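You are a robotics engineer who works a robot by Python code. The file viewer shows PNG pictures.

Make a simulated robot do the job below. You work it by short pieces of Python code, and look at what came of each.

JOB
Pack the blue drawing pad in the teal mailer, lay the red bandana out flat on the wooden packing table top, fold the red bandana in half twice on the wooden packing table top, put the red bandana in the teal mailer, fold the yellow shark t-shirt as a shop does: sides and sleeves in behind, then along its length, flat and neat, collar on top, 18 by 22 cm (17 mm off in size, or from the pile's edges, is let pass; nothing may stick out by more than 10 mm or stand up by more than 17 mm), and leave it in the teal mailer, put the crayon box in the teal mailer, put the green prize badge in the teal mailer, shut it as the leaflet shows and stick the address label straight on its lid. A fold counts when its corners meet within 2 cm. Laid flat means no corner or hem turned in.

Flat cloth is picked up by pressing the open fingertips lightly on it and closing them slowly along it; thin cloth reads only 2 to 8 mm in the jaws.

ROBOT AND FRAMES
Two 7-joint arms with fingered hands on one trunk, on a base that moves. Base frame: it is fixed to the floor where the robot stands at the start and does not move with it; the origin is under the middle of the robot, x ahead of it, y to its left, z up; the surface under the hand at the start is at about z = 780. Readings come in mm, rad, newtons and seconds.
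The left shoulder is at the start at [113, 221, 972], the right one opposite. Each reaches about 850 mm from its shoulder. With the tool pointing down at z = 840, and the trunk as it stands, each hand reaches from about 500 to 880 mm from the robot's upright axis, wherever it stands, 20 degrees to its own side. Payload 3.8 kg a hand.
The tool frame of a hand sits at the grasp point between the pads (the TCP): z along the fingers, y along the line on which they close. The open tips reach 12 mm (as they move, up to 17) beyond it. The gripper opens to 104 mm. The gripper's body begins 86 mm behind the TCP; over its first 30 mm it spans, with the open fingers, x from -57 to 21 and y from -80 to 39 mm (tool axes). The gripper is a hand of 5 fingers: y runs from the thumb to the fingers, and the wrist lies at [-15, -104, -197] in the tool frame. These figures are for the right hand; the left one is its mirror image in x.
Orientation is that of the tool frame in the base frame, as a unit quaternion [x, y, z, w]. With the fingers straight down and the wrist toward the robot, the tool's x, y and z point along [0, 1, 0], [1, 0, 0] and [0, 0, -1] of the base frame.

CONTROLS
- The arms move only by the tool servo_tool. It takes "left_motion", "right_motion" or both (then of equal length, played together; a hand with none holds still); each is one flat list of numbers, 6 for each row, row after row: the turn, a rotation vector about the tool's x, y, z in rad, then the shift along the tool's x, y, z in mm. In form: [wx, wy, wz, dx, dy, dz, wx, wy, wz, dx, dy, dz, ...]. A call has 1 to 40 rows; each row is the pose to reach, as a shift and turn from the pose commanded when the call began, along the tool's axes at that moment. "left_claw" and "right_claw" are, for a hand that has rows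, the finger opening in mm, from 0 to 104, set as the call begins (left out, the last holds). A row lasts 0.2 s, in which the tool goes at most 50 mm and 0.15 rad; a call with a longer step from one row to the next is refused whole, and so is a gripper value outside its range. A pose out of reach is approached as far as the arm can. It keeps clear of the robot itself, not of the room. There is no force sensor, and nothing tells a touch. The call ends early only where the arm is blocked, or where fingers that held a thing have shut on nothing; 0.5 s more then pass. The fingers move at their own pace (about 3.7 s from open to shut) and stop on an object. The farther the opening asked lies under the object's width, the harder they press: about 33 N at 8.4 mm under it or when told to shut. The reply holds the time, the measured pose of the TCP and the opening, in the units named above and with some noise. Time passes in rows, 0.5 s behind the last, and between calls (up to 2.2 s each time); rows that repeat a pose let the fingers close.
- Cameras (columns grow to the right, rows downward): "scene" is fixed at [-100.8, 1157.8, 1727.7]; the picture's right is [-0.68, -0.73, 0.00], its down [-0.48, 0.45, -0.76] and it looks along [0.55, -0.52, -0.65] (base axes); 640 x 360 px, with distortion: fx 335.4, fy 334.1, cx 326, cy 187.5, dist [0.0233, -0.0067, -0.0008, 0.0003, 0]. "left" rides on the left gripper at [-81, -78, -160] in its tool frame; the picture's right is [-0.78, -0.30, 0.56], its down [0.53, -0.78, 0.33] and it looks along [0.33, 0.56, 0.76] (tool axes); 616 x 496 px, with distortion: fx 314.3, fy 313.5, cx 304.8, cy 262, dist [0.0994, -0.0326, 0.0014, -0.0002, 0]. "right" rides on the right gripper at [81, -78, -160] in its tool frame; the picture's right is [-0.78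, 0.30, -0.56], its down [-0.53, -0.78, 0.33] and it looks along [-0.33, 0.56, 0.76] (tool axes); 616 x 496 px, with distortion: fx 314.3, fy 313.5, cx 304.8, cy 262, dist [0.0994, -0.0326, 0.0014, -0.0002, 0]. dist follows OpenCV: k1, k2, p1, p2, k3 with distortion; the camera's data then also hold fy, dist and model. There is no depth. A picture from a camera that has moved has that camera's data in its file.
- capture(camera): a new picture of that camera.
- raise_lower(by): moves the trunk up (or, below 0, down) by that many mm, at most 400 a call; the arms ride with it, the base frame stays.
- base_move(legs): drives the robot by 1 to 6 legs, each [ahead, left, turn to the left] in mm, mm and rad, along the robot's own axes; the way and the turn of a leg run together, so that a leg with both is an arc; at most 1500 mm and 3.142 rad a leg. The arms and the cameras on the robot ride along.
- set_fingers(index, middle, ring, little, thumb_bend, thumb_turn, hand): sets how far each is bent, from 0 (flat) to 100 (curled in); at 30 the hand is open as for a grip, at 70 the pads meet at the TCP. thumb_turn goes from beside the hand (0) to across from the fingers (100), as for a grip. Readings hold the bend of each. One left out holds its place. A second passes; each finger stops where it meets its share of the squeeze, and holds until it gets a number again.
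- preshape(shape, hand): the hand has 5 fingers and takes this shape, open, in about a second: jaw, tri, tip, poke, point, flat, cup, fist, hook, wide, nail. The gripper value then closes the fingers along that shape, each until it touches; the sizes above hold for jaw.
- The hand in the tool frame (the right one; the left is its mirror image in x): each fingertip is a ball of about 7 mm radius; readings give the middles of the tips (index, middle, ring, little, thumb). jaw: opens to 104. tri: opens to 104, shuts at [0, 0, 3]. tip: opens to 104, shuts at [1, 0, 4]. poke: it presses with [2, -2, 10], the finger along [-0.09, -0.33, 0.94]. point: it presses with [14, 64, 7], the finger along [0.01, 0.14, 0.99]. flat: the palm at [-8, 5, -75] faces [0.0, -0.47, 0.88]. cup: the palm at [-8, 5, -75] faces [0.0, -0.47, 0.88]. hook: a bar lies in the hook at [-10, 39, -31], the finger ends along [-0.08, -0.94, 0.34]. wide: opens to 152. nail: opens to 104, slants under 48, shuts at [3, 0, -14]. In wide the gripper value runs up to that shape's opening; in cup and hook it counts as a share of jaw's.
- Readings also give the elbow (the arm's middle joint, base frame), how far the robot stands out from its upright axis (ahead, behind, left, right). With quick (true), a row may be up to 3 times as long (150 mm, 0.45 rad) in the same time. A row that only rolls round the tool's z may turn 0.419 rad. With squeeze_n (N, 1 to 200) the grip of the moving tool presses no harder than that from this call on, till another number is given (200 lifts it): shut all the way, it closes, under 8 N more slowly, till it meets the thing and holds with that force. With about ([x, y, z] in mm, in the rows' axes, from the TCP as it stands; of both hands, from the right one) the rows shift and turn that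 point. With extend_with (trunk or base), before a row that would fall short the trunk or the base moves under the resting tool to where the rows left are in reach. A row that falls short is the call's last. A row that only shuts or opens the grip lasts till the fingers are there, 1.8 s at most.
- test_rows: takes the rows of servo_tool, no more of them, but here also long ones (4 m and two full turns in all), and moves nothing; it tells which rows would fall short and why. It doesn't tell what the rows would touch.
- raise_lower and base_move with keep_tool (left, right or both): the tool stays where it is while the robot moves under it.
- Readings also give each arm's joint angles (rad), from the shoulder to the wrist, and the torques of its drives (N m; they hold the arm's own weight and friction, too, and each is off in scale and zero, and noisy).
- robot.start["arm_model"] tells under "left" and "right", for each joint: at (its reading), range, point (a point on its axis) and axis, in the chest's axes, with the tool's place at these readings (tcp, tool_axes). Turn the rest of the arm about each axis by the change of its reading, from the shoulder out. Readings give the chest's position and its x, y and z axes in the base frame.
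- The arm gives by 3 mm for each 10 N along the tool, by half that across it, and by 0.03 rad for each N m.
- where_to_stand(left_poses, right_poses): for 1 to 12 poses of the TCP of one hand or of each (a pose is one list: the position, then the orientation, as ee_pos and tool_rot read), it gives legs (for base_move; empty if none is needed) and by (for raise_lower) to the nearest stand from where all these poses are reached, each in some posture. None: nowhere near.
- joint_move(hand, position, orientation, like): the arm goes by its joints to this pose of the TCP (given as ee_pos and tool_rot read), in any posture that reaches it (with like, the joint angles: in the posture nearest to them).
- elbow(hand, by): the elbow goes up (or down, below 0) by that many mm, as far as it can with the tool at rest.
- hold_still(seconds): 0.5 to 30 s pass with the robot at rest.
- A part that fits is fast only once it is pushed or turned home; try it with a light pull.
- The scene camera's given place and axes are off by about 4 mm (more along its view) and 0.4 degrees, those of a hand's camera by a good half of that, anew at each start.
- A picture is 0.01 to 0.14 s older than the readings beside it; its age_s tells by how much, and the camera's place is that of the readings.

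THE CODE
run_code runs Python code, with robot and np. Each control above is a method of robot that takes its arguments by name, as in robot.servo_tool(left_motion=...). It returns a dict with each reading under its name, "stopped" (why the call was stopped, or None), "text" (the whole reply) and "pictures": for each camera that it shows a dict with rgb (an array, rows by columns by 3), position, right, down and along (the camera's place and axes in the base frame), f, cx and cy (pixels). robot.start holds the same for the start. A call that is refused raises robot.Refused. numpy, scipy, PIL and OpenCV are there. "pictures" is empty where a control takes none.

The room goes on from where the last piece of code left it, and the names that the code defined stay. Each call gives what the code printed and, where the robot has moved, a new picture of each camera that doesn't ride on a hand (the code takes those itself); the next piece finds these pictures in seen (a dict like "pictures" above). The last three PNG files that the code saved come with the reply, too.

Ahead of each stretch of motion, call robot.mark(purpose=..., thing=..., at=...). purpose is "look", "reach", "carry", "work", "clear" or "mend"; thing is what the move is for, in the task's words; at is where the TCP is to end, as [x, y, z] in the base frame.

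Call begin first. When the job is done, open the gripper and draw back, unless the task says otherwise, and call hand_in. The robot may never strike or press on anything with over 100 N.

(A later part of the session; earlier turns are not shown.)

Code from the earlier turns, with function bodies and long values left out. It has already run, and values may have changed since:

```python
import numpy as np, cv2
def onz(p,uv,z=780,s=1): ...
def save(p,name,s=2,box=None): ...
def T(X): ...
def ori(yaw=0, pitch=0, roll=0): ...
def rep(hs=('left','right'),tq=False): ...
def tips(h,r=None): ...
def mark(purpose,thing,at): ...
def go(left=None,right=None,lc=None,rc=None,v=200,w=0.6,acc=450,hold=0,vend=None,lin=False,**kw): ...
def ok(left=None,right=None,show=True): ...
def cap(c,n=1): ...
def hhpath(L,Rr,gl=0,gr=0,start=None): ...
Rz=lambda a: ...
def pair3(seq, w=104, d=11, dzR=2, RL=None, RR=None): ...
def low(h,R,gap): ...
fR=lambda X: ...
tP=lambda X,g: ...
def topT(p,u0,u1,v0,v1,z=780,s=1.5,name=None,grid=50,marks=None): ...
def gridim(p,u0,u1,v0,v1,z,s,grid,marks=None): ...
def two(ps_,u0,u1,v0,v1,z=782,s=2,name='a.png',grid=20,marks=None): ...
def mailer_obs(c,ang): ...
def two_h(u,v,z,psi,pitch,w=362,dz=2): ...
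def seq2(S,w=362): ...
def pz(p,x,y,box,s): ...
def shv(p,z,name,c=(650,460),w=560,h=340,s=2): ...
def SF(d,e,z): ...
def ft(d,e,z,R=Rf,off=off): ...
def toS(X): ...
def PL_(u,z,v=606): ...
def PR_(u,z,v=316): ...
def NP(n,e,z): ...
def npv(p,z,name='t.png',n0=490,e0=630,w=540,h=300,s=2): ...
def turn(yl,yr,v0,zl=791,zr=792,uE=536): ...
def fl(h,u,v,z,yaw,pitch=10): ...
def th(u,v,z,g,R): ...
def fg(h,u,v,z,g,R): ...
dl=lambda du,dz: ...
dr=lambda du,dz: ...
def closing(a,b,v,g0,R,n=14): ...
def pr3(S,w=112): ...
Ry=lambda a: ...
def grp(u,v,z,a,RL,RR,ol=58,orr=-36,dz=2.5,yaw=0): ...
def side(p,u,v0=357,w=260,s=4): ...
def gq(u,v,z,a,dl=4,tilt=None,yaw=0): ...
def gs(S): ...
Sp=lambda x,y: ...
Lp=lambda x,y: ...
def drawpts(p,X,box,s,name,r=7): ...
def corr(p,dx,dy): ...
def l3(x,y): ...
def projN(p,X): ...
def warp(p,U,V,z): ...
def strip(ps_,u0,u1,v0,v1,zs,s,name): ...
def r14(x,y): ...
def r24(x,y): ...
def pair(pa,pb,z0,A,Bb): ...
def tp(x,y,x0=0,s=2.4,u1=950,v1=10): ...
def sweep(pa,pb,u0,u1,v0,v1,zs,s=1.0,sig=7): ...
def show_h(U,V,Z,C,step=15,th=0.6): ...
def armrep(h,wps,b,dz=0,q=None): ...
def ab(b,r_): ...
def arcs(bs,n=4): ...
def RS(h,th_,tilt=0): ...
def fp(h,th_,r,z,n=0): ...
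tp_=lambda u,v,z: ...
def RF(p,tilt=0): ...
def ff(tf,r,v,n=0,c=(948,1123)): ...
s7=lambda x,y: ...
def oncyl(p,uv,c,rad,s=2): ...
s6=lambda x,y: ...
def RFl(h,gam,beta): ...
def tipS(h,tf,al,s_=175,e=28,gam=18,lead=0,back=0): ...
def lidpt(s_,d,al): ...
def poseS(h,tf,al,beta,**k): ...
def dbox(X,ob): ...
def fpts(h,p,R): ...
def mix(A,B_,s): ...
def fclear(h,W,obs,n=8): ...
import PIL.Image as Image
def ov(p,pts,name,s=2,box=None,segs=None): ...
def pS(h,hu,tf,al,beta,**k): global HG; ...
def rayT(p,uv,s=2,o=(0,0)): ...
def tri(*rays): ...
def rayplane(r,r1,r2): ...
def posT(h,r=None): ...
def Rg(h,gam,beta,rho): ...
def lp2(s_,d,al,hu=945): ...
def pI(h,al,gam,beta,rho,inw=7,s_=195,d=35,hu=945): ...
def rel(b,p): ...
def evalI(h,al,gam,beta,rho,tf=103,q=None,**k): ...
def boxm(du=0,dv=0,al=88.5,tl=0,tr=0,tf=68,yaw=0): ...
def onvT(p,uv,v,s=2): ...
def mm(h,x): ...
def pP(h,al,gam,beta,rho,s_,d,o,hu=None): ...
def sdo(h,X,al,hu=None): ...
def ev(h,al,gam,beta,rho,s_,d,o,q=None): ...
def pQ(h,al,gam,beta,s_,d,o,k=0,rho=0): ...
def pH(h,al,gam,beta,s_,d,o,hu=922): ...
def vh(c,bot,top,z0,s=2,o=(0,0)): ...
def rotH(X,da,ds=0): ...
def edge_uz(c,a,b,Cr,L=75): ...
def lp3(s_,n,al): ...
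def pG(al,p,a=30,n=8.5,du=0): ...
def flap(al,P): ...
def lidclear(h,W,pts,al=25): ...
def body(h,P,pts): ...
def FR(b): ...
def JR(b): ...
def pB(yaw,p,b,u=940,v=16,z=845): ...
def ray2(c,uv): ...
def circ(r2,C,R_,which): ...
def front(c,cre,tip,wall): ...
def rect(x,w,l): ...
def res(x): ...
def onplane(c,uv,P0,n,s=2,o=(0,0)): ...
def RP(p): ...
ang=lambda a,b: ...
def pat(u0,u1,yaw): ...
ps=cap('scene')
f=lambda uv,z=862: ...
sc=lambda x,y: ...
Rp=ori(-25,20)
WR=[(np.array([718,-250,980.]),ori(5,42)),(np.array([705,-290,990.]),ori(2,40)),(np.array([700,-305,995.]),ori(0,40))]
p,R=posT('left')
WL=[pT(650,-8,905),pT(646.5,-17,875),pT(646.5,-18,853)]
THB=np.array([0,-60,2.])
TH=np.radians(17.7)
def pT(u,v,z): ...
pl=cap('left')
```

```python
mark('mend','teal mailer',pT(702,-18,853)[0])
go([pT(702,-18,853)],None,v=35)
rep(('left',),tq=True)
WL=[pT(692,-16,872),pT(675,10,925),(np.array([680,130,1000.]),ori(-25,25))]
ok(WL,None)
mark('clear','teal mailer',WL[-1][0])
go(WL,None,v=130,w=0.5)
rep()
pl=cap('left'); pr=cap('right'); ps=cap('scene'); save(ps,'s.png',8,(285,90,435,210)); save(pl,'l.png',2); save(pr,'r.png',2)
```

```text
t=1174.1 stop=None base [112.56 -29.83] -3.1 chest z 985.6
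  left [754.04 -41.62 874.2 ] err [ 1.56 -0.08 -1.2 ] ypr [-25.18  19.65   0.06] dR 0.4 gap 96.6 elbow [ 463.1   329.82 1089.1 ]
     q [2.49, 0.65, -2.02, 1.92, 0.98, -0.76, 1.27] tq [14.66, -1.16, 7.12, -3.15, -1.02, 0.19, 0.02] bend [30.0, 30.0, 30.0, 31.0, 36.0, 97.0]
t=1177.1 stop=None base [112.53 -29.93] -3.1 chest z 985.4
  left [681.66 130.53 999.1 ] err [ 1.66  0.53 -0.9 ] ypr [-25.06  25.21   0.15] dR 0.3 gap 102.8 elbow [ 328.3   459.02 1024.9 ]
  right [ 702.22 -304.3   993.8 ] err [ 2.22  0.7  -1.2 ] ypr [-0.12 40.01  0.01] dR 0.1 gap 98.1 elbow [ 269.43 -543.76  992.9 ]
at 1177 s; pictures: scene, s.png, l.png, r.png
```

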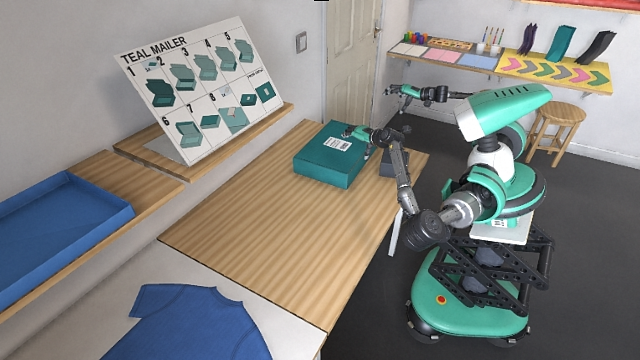

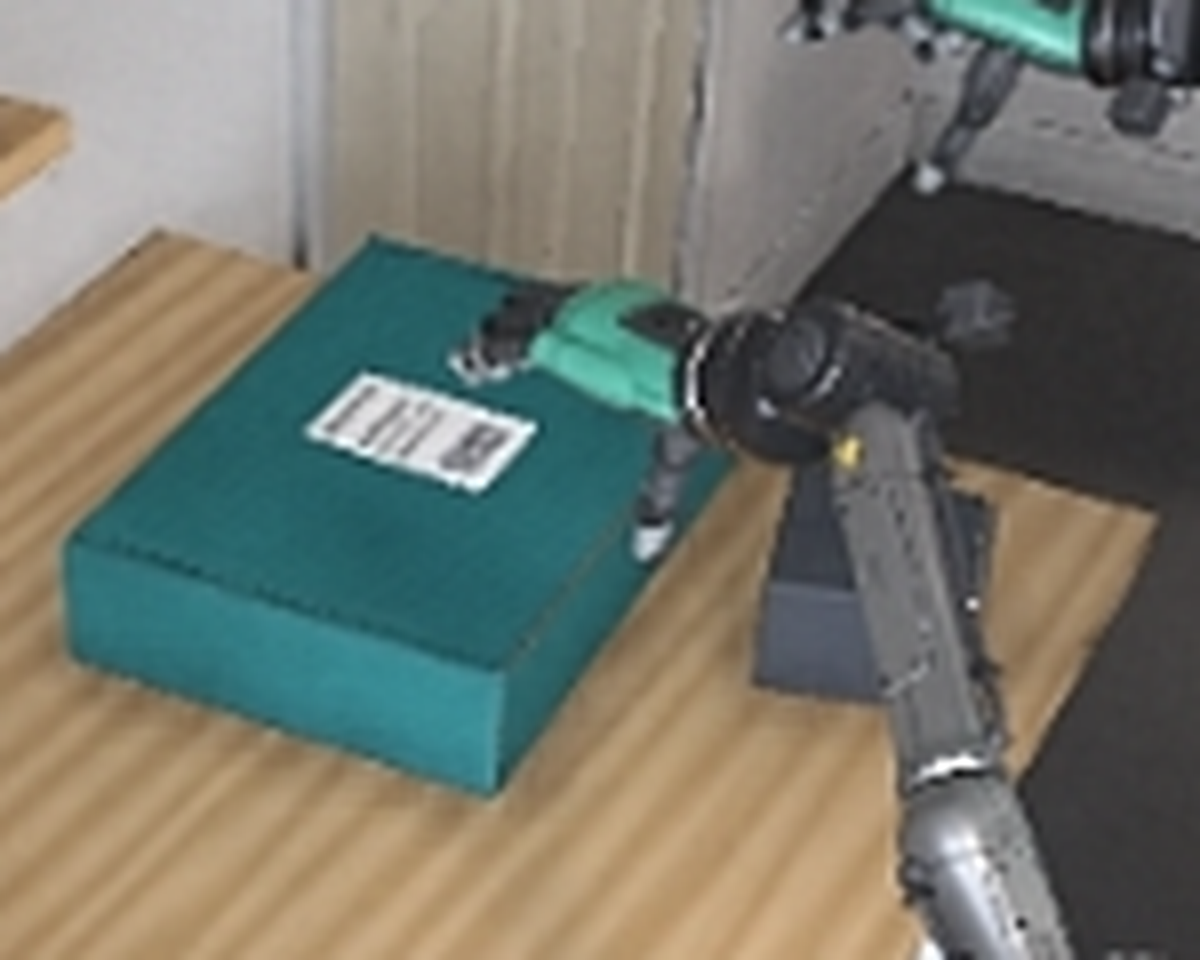

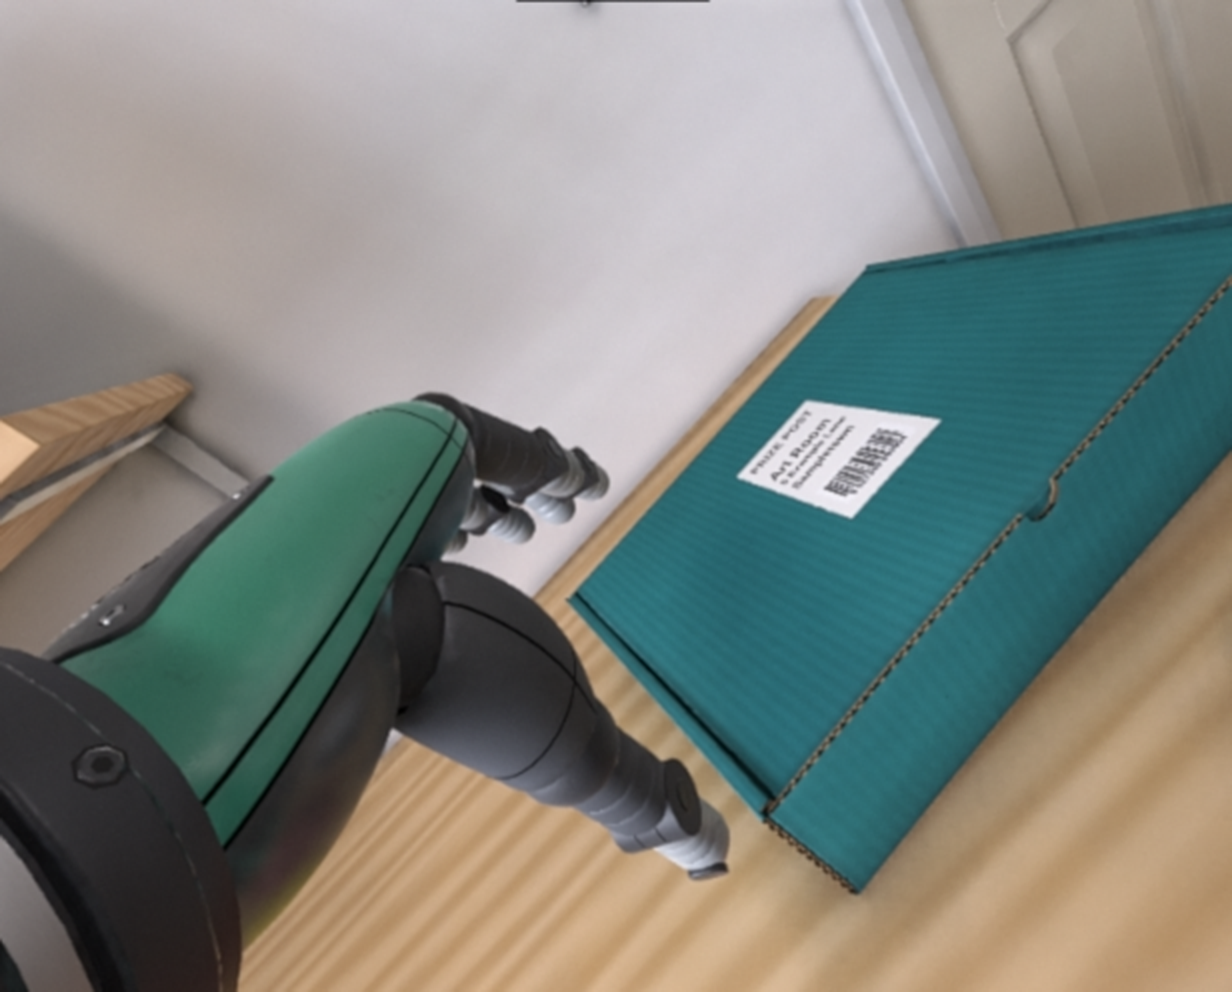

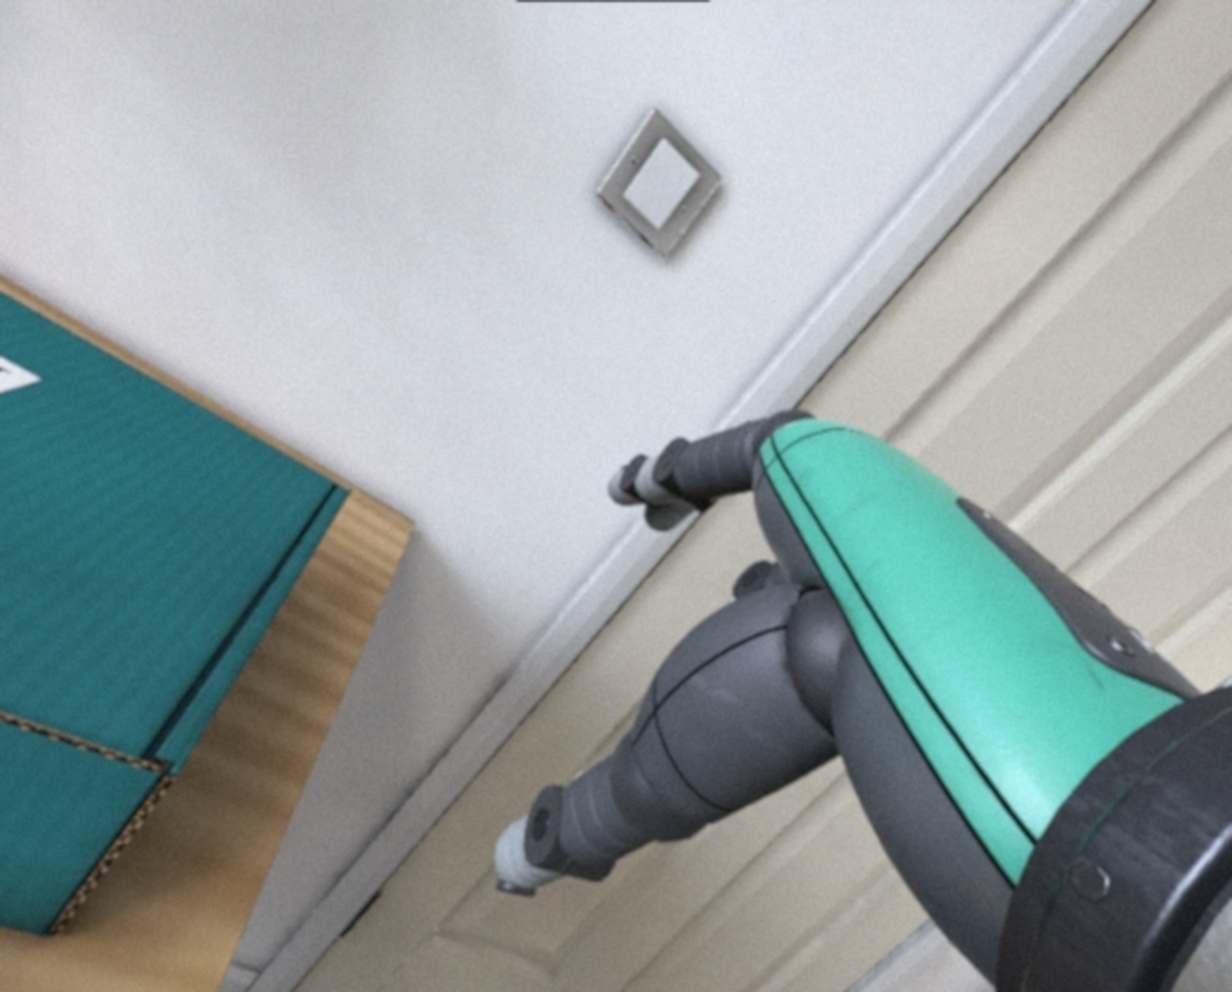

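```python
a=np.array(robot.start['pictures']['scene']['rgb'],np.uint8); b=np.array(ps['rgb'],np.uint8)
Image.fromarray(np.vstack([a,b])).resize((1280,1440),Image.BICUBIC).save('a.png')
print('now',sc(505,672),sc(65,543),sc(375,235))
cl=corr(pl,-2.5,3.7); f=lambda uv,z=862: np.round(T(onz(cl,uv,z,2))[:2],1)
print('label',f((737,477)),f((805,401)),f((941,419)),f((853,518)),'box',f((570,600)),f((867,266)),f((765,820),860))
```

```text
now [708. 140.] [970. 156.] [ 983. -225.]
label [918.2   0.2] [922.5 -77.7] [801.9 -78.3] [797.9  -0.8] box [975.6 156.3] [1001.1 -227.1] [712.1 149.7]
at 1177 s; pictures: a.png
```

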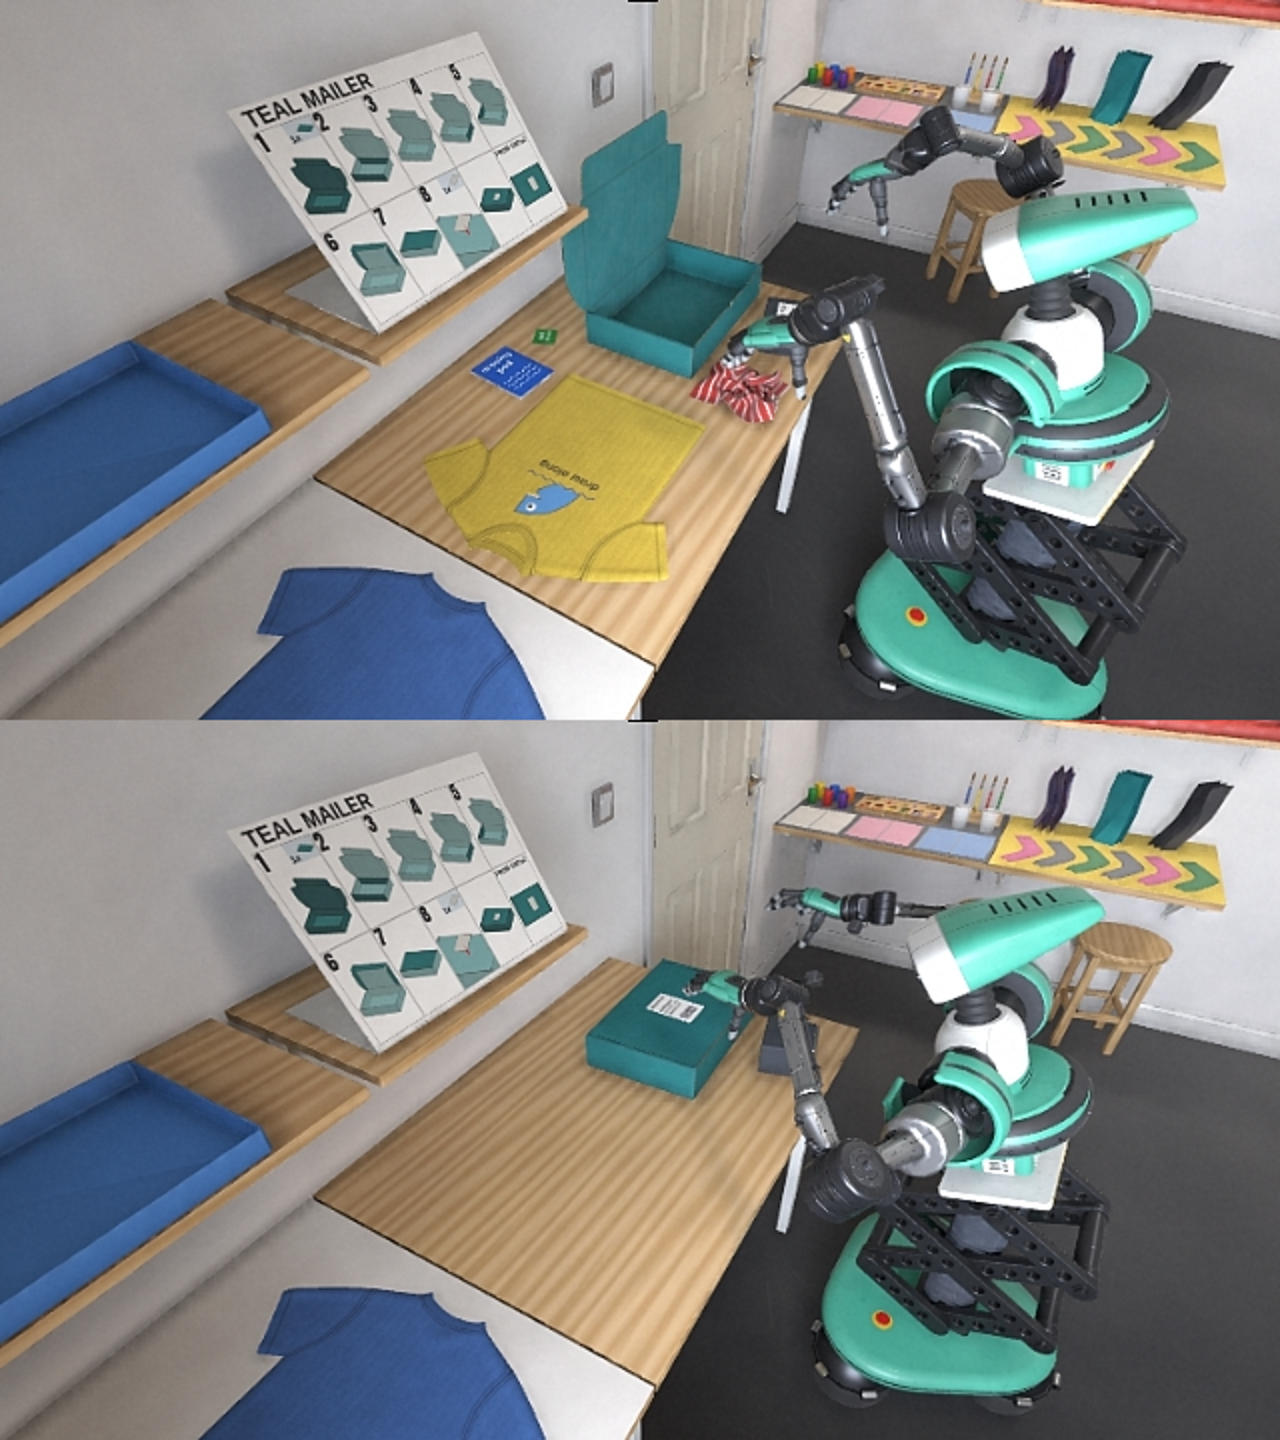

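```python
from PIL import Image
import numpy as np
for cam in ["scene","left","right"]:
    r = robot.capture(camera=cam)
    p = r["pictures"][cam]
    im = Image.fromarray(np.asarray(p["rgb"]).astype(np.uint8))
    if cam=="scene":
        im = im.resize((1280,720), Image.LANCZOS)
    im.save(f"/tmp/final_{cam}.png")
print(r["text"][:1500])
```

```text
taken
at 1177 s; pictures: final_scene.png, final_left.png, final_right.png
```

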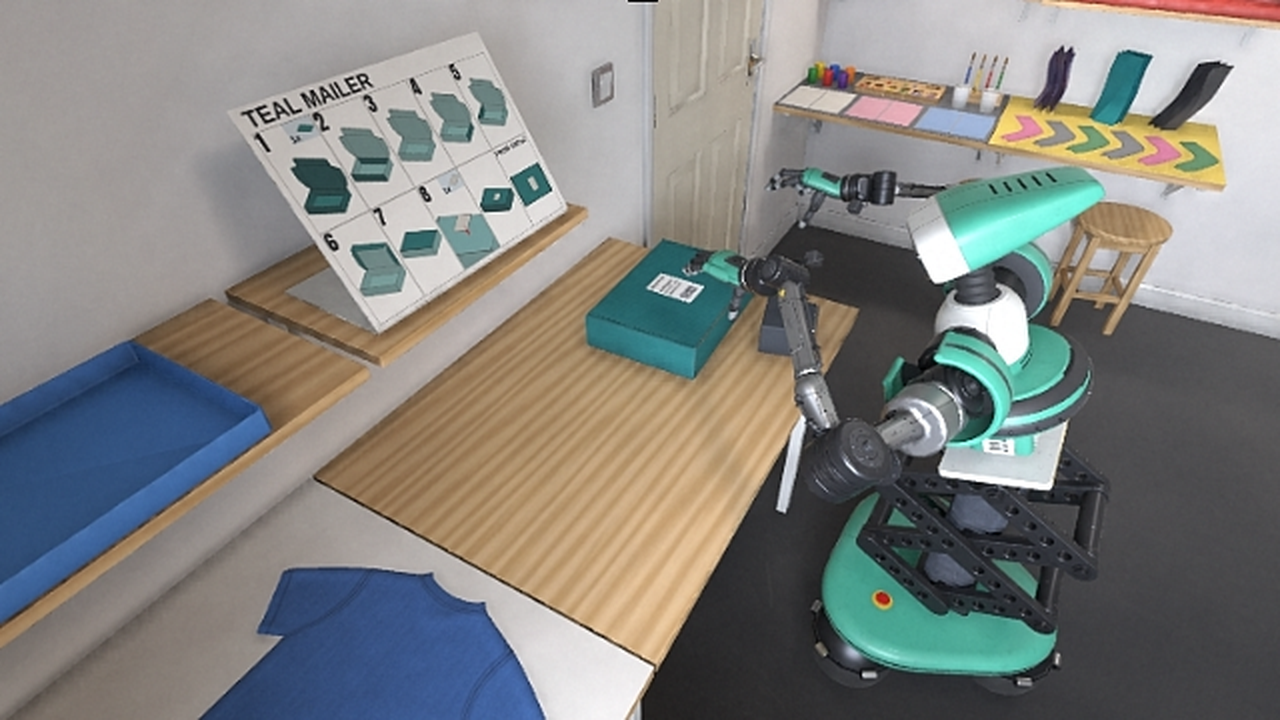

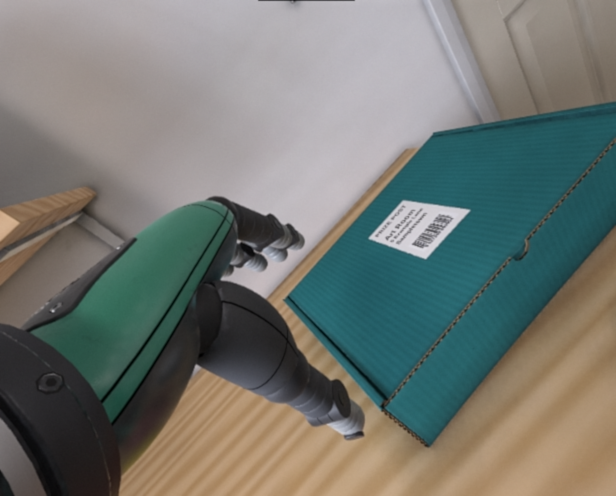

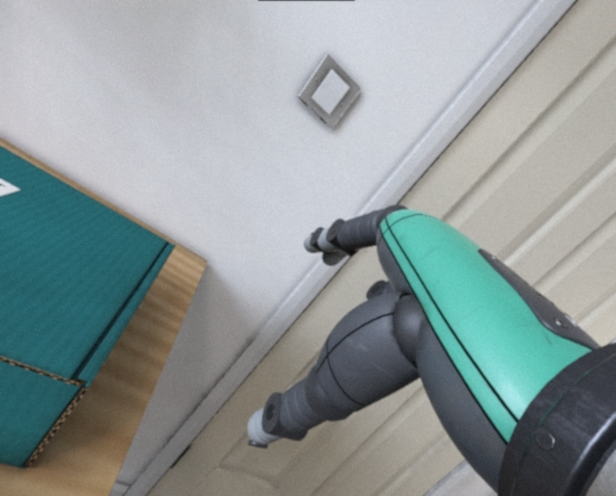

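Request:
hand_in()

```text
Handed in.
```

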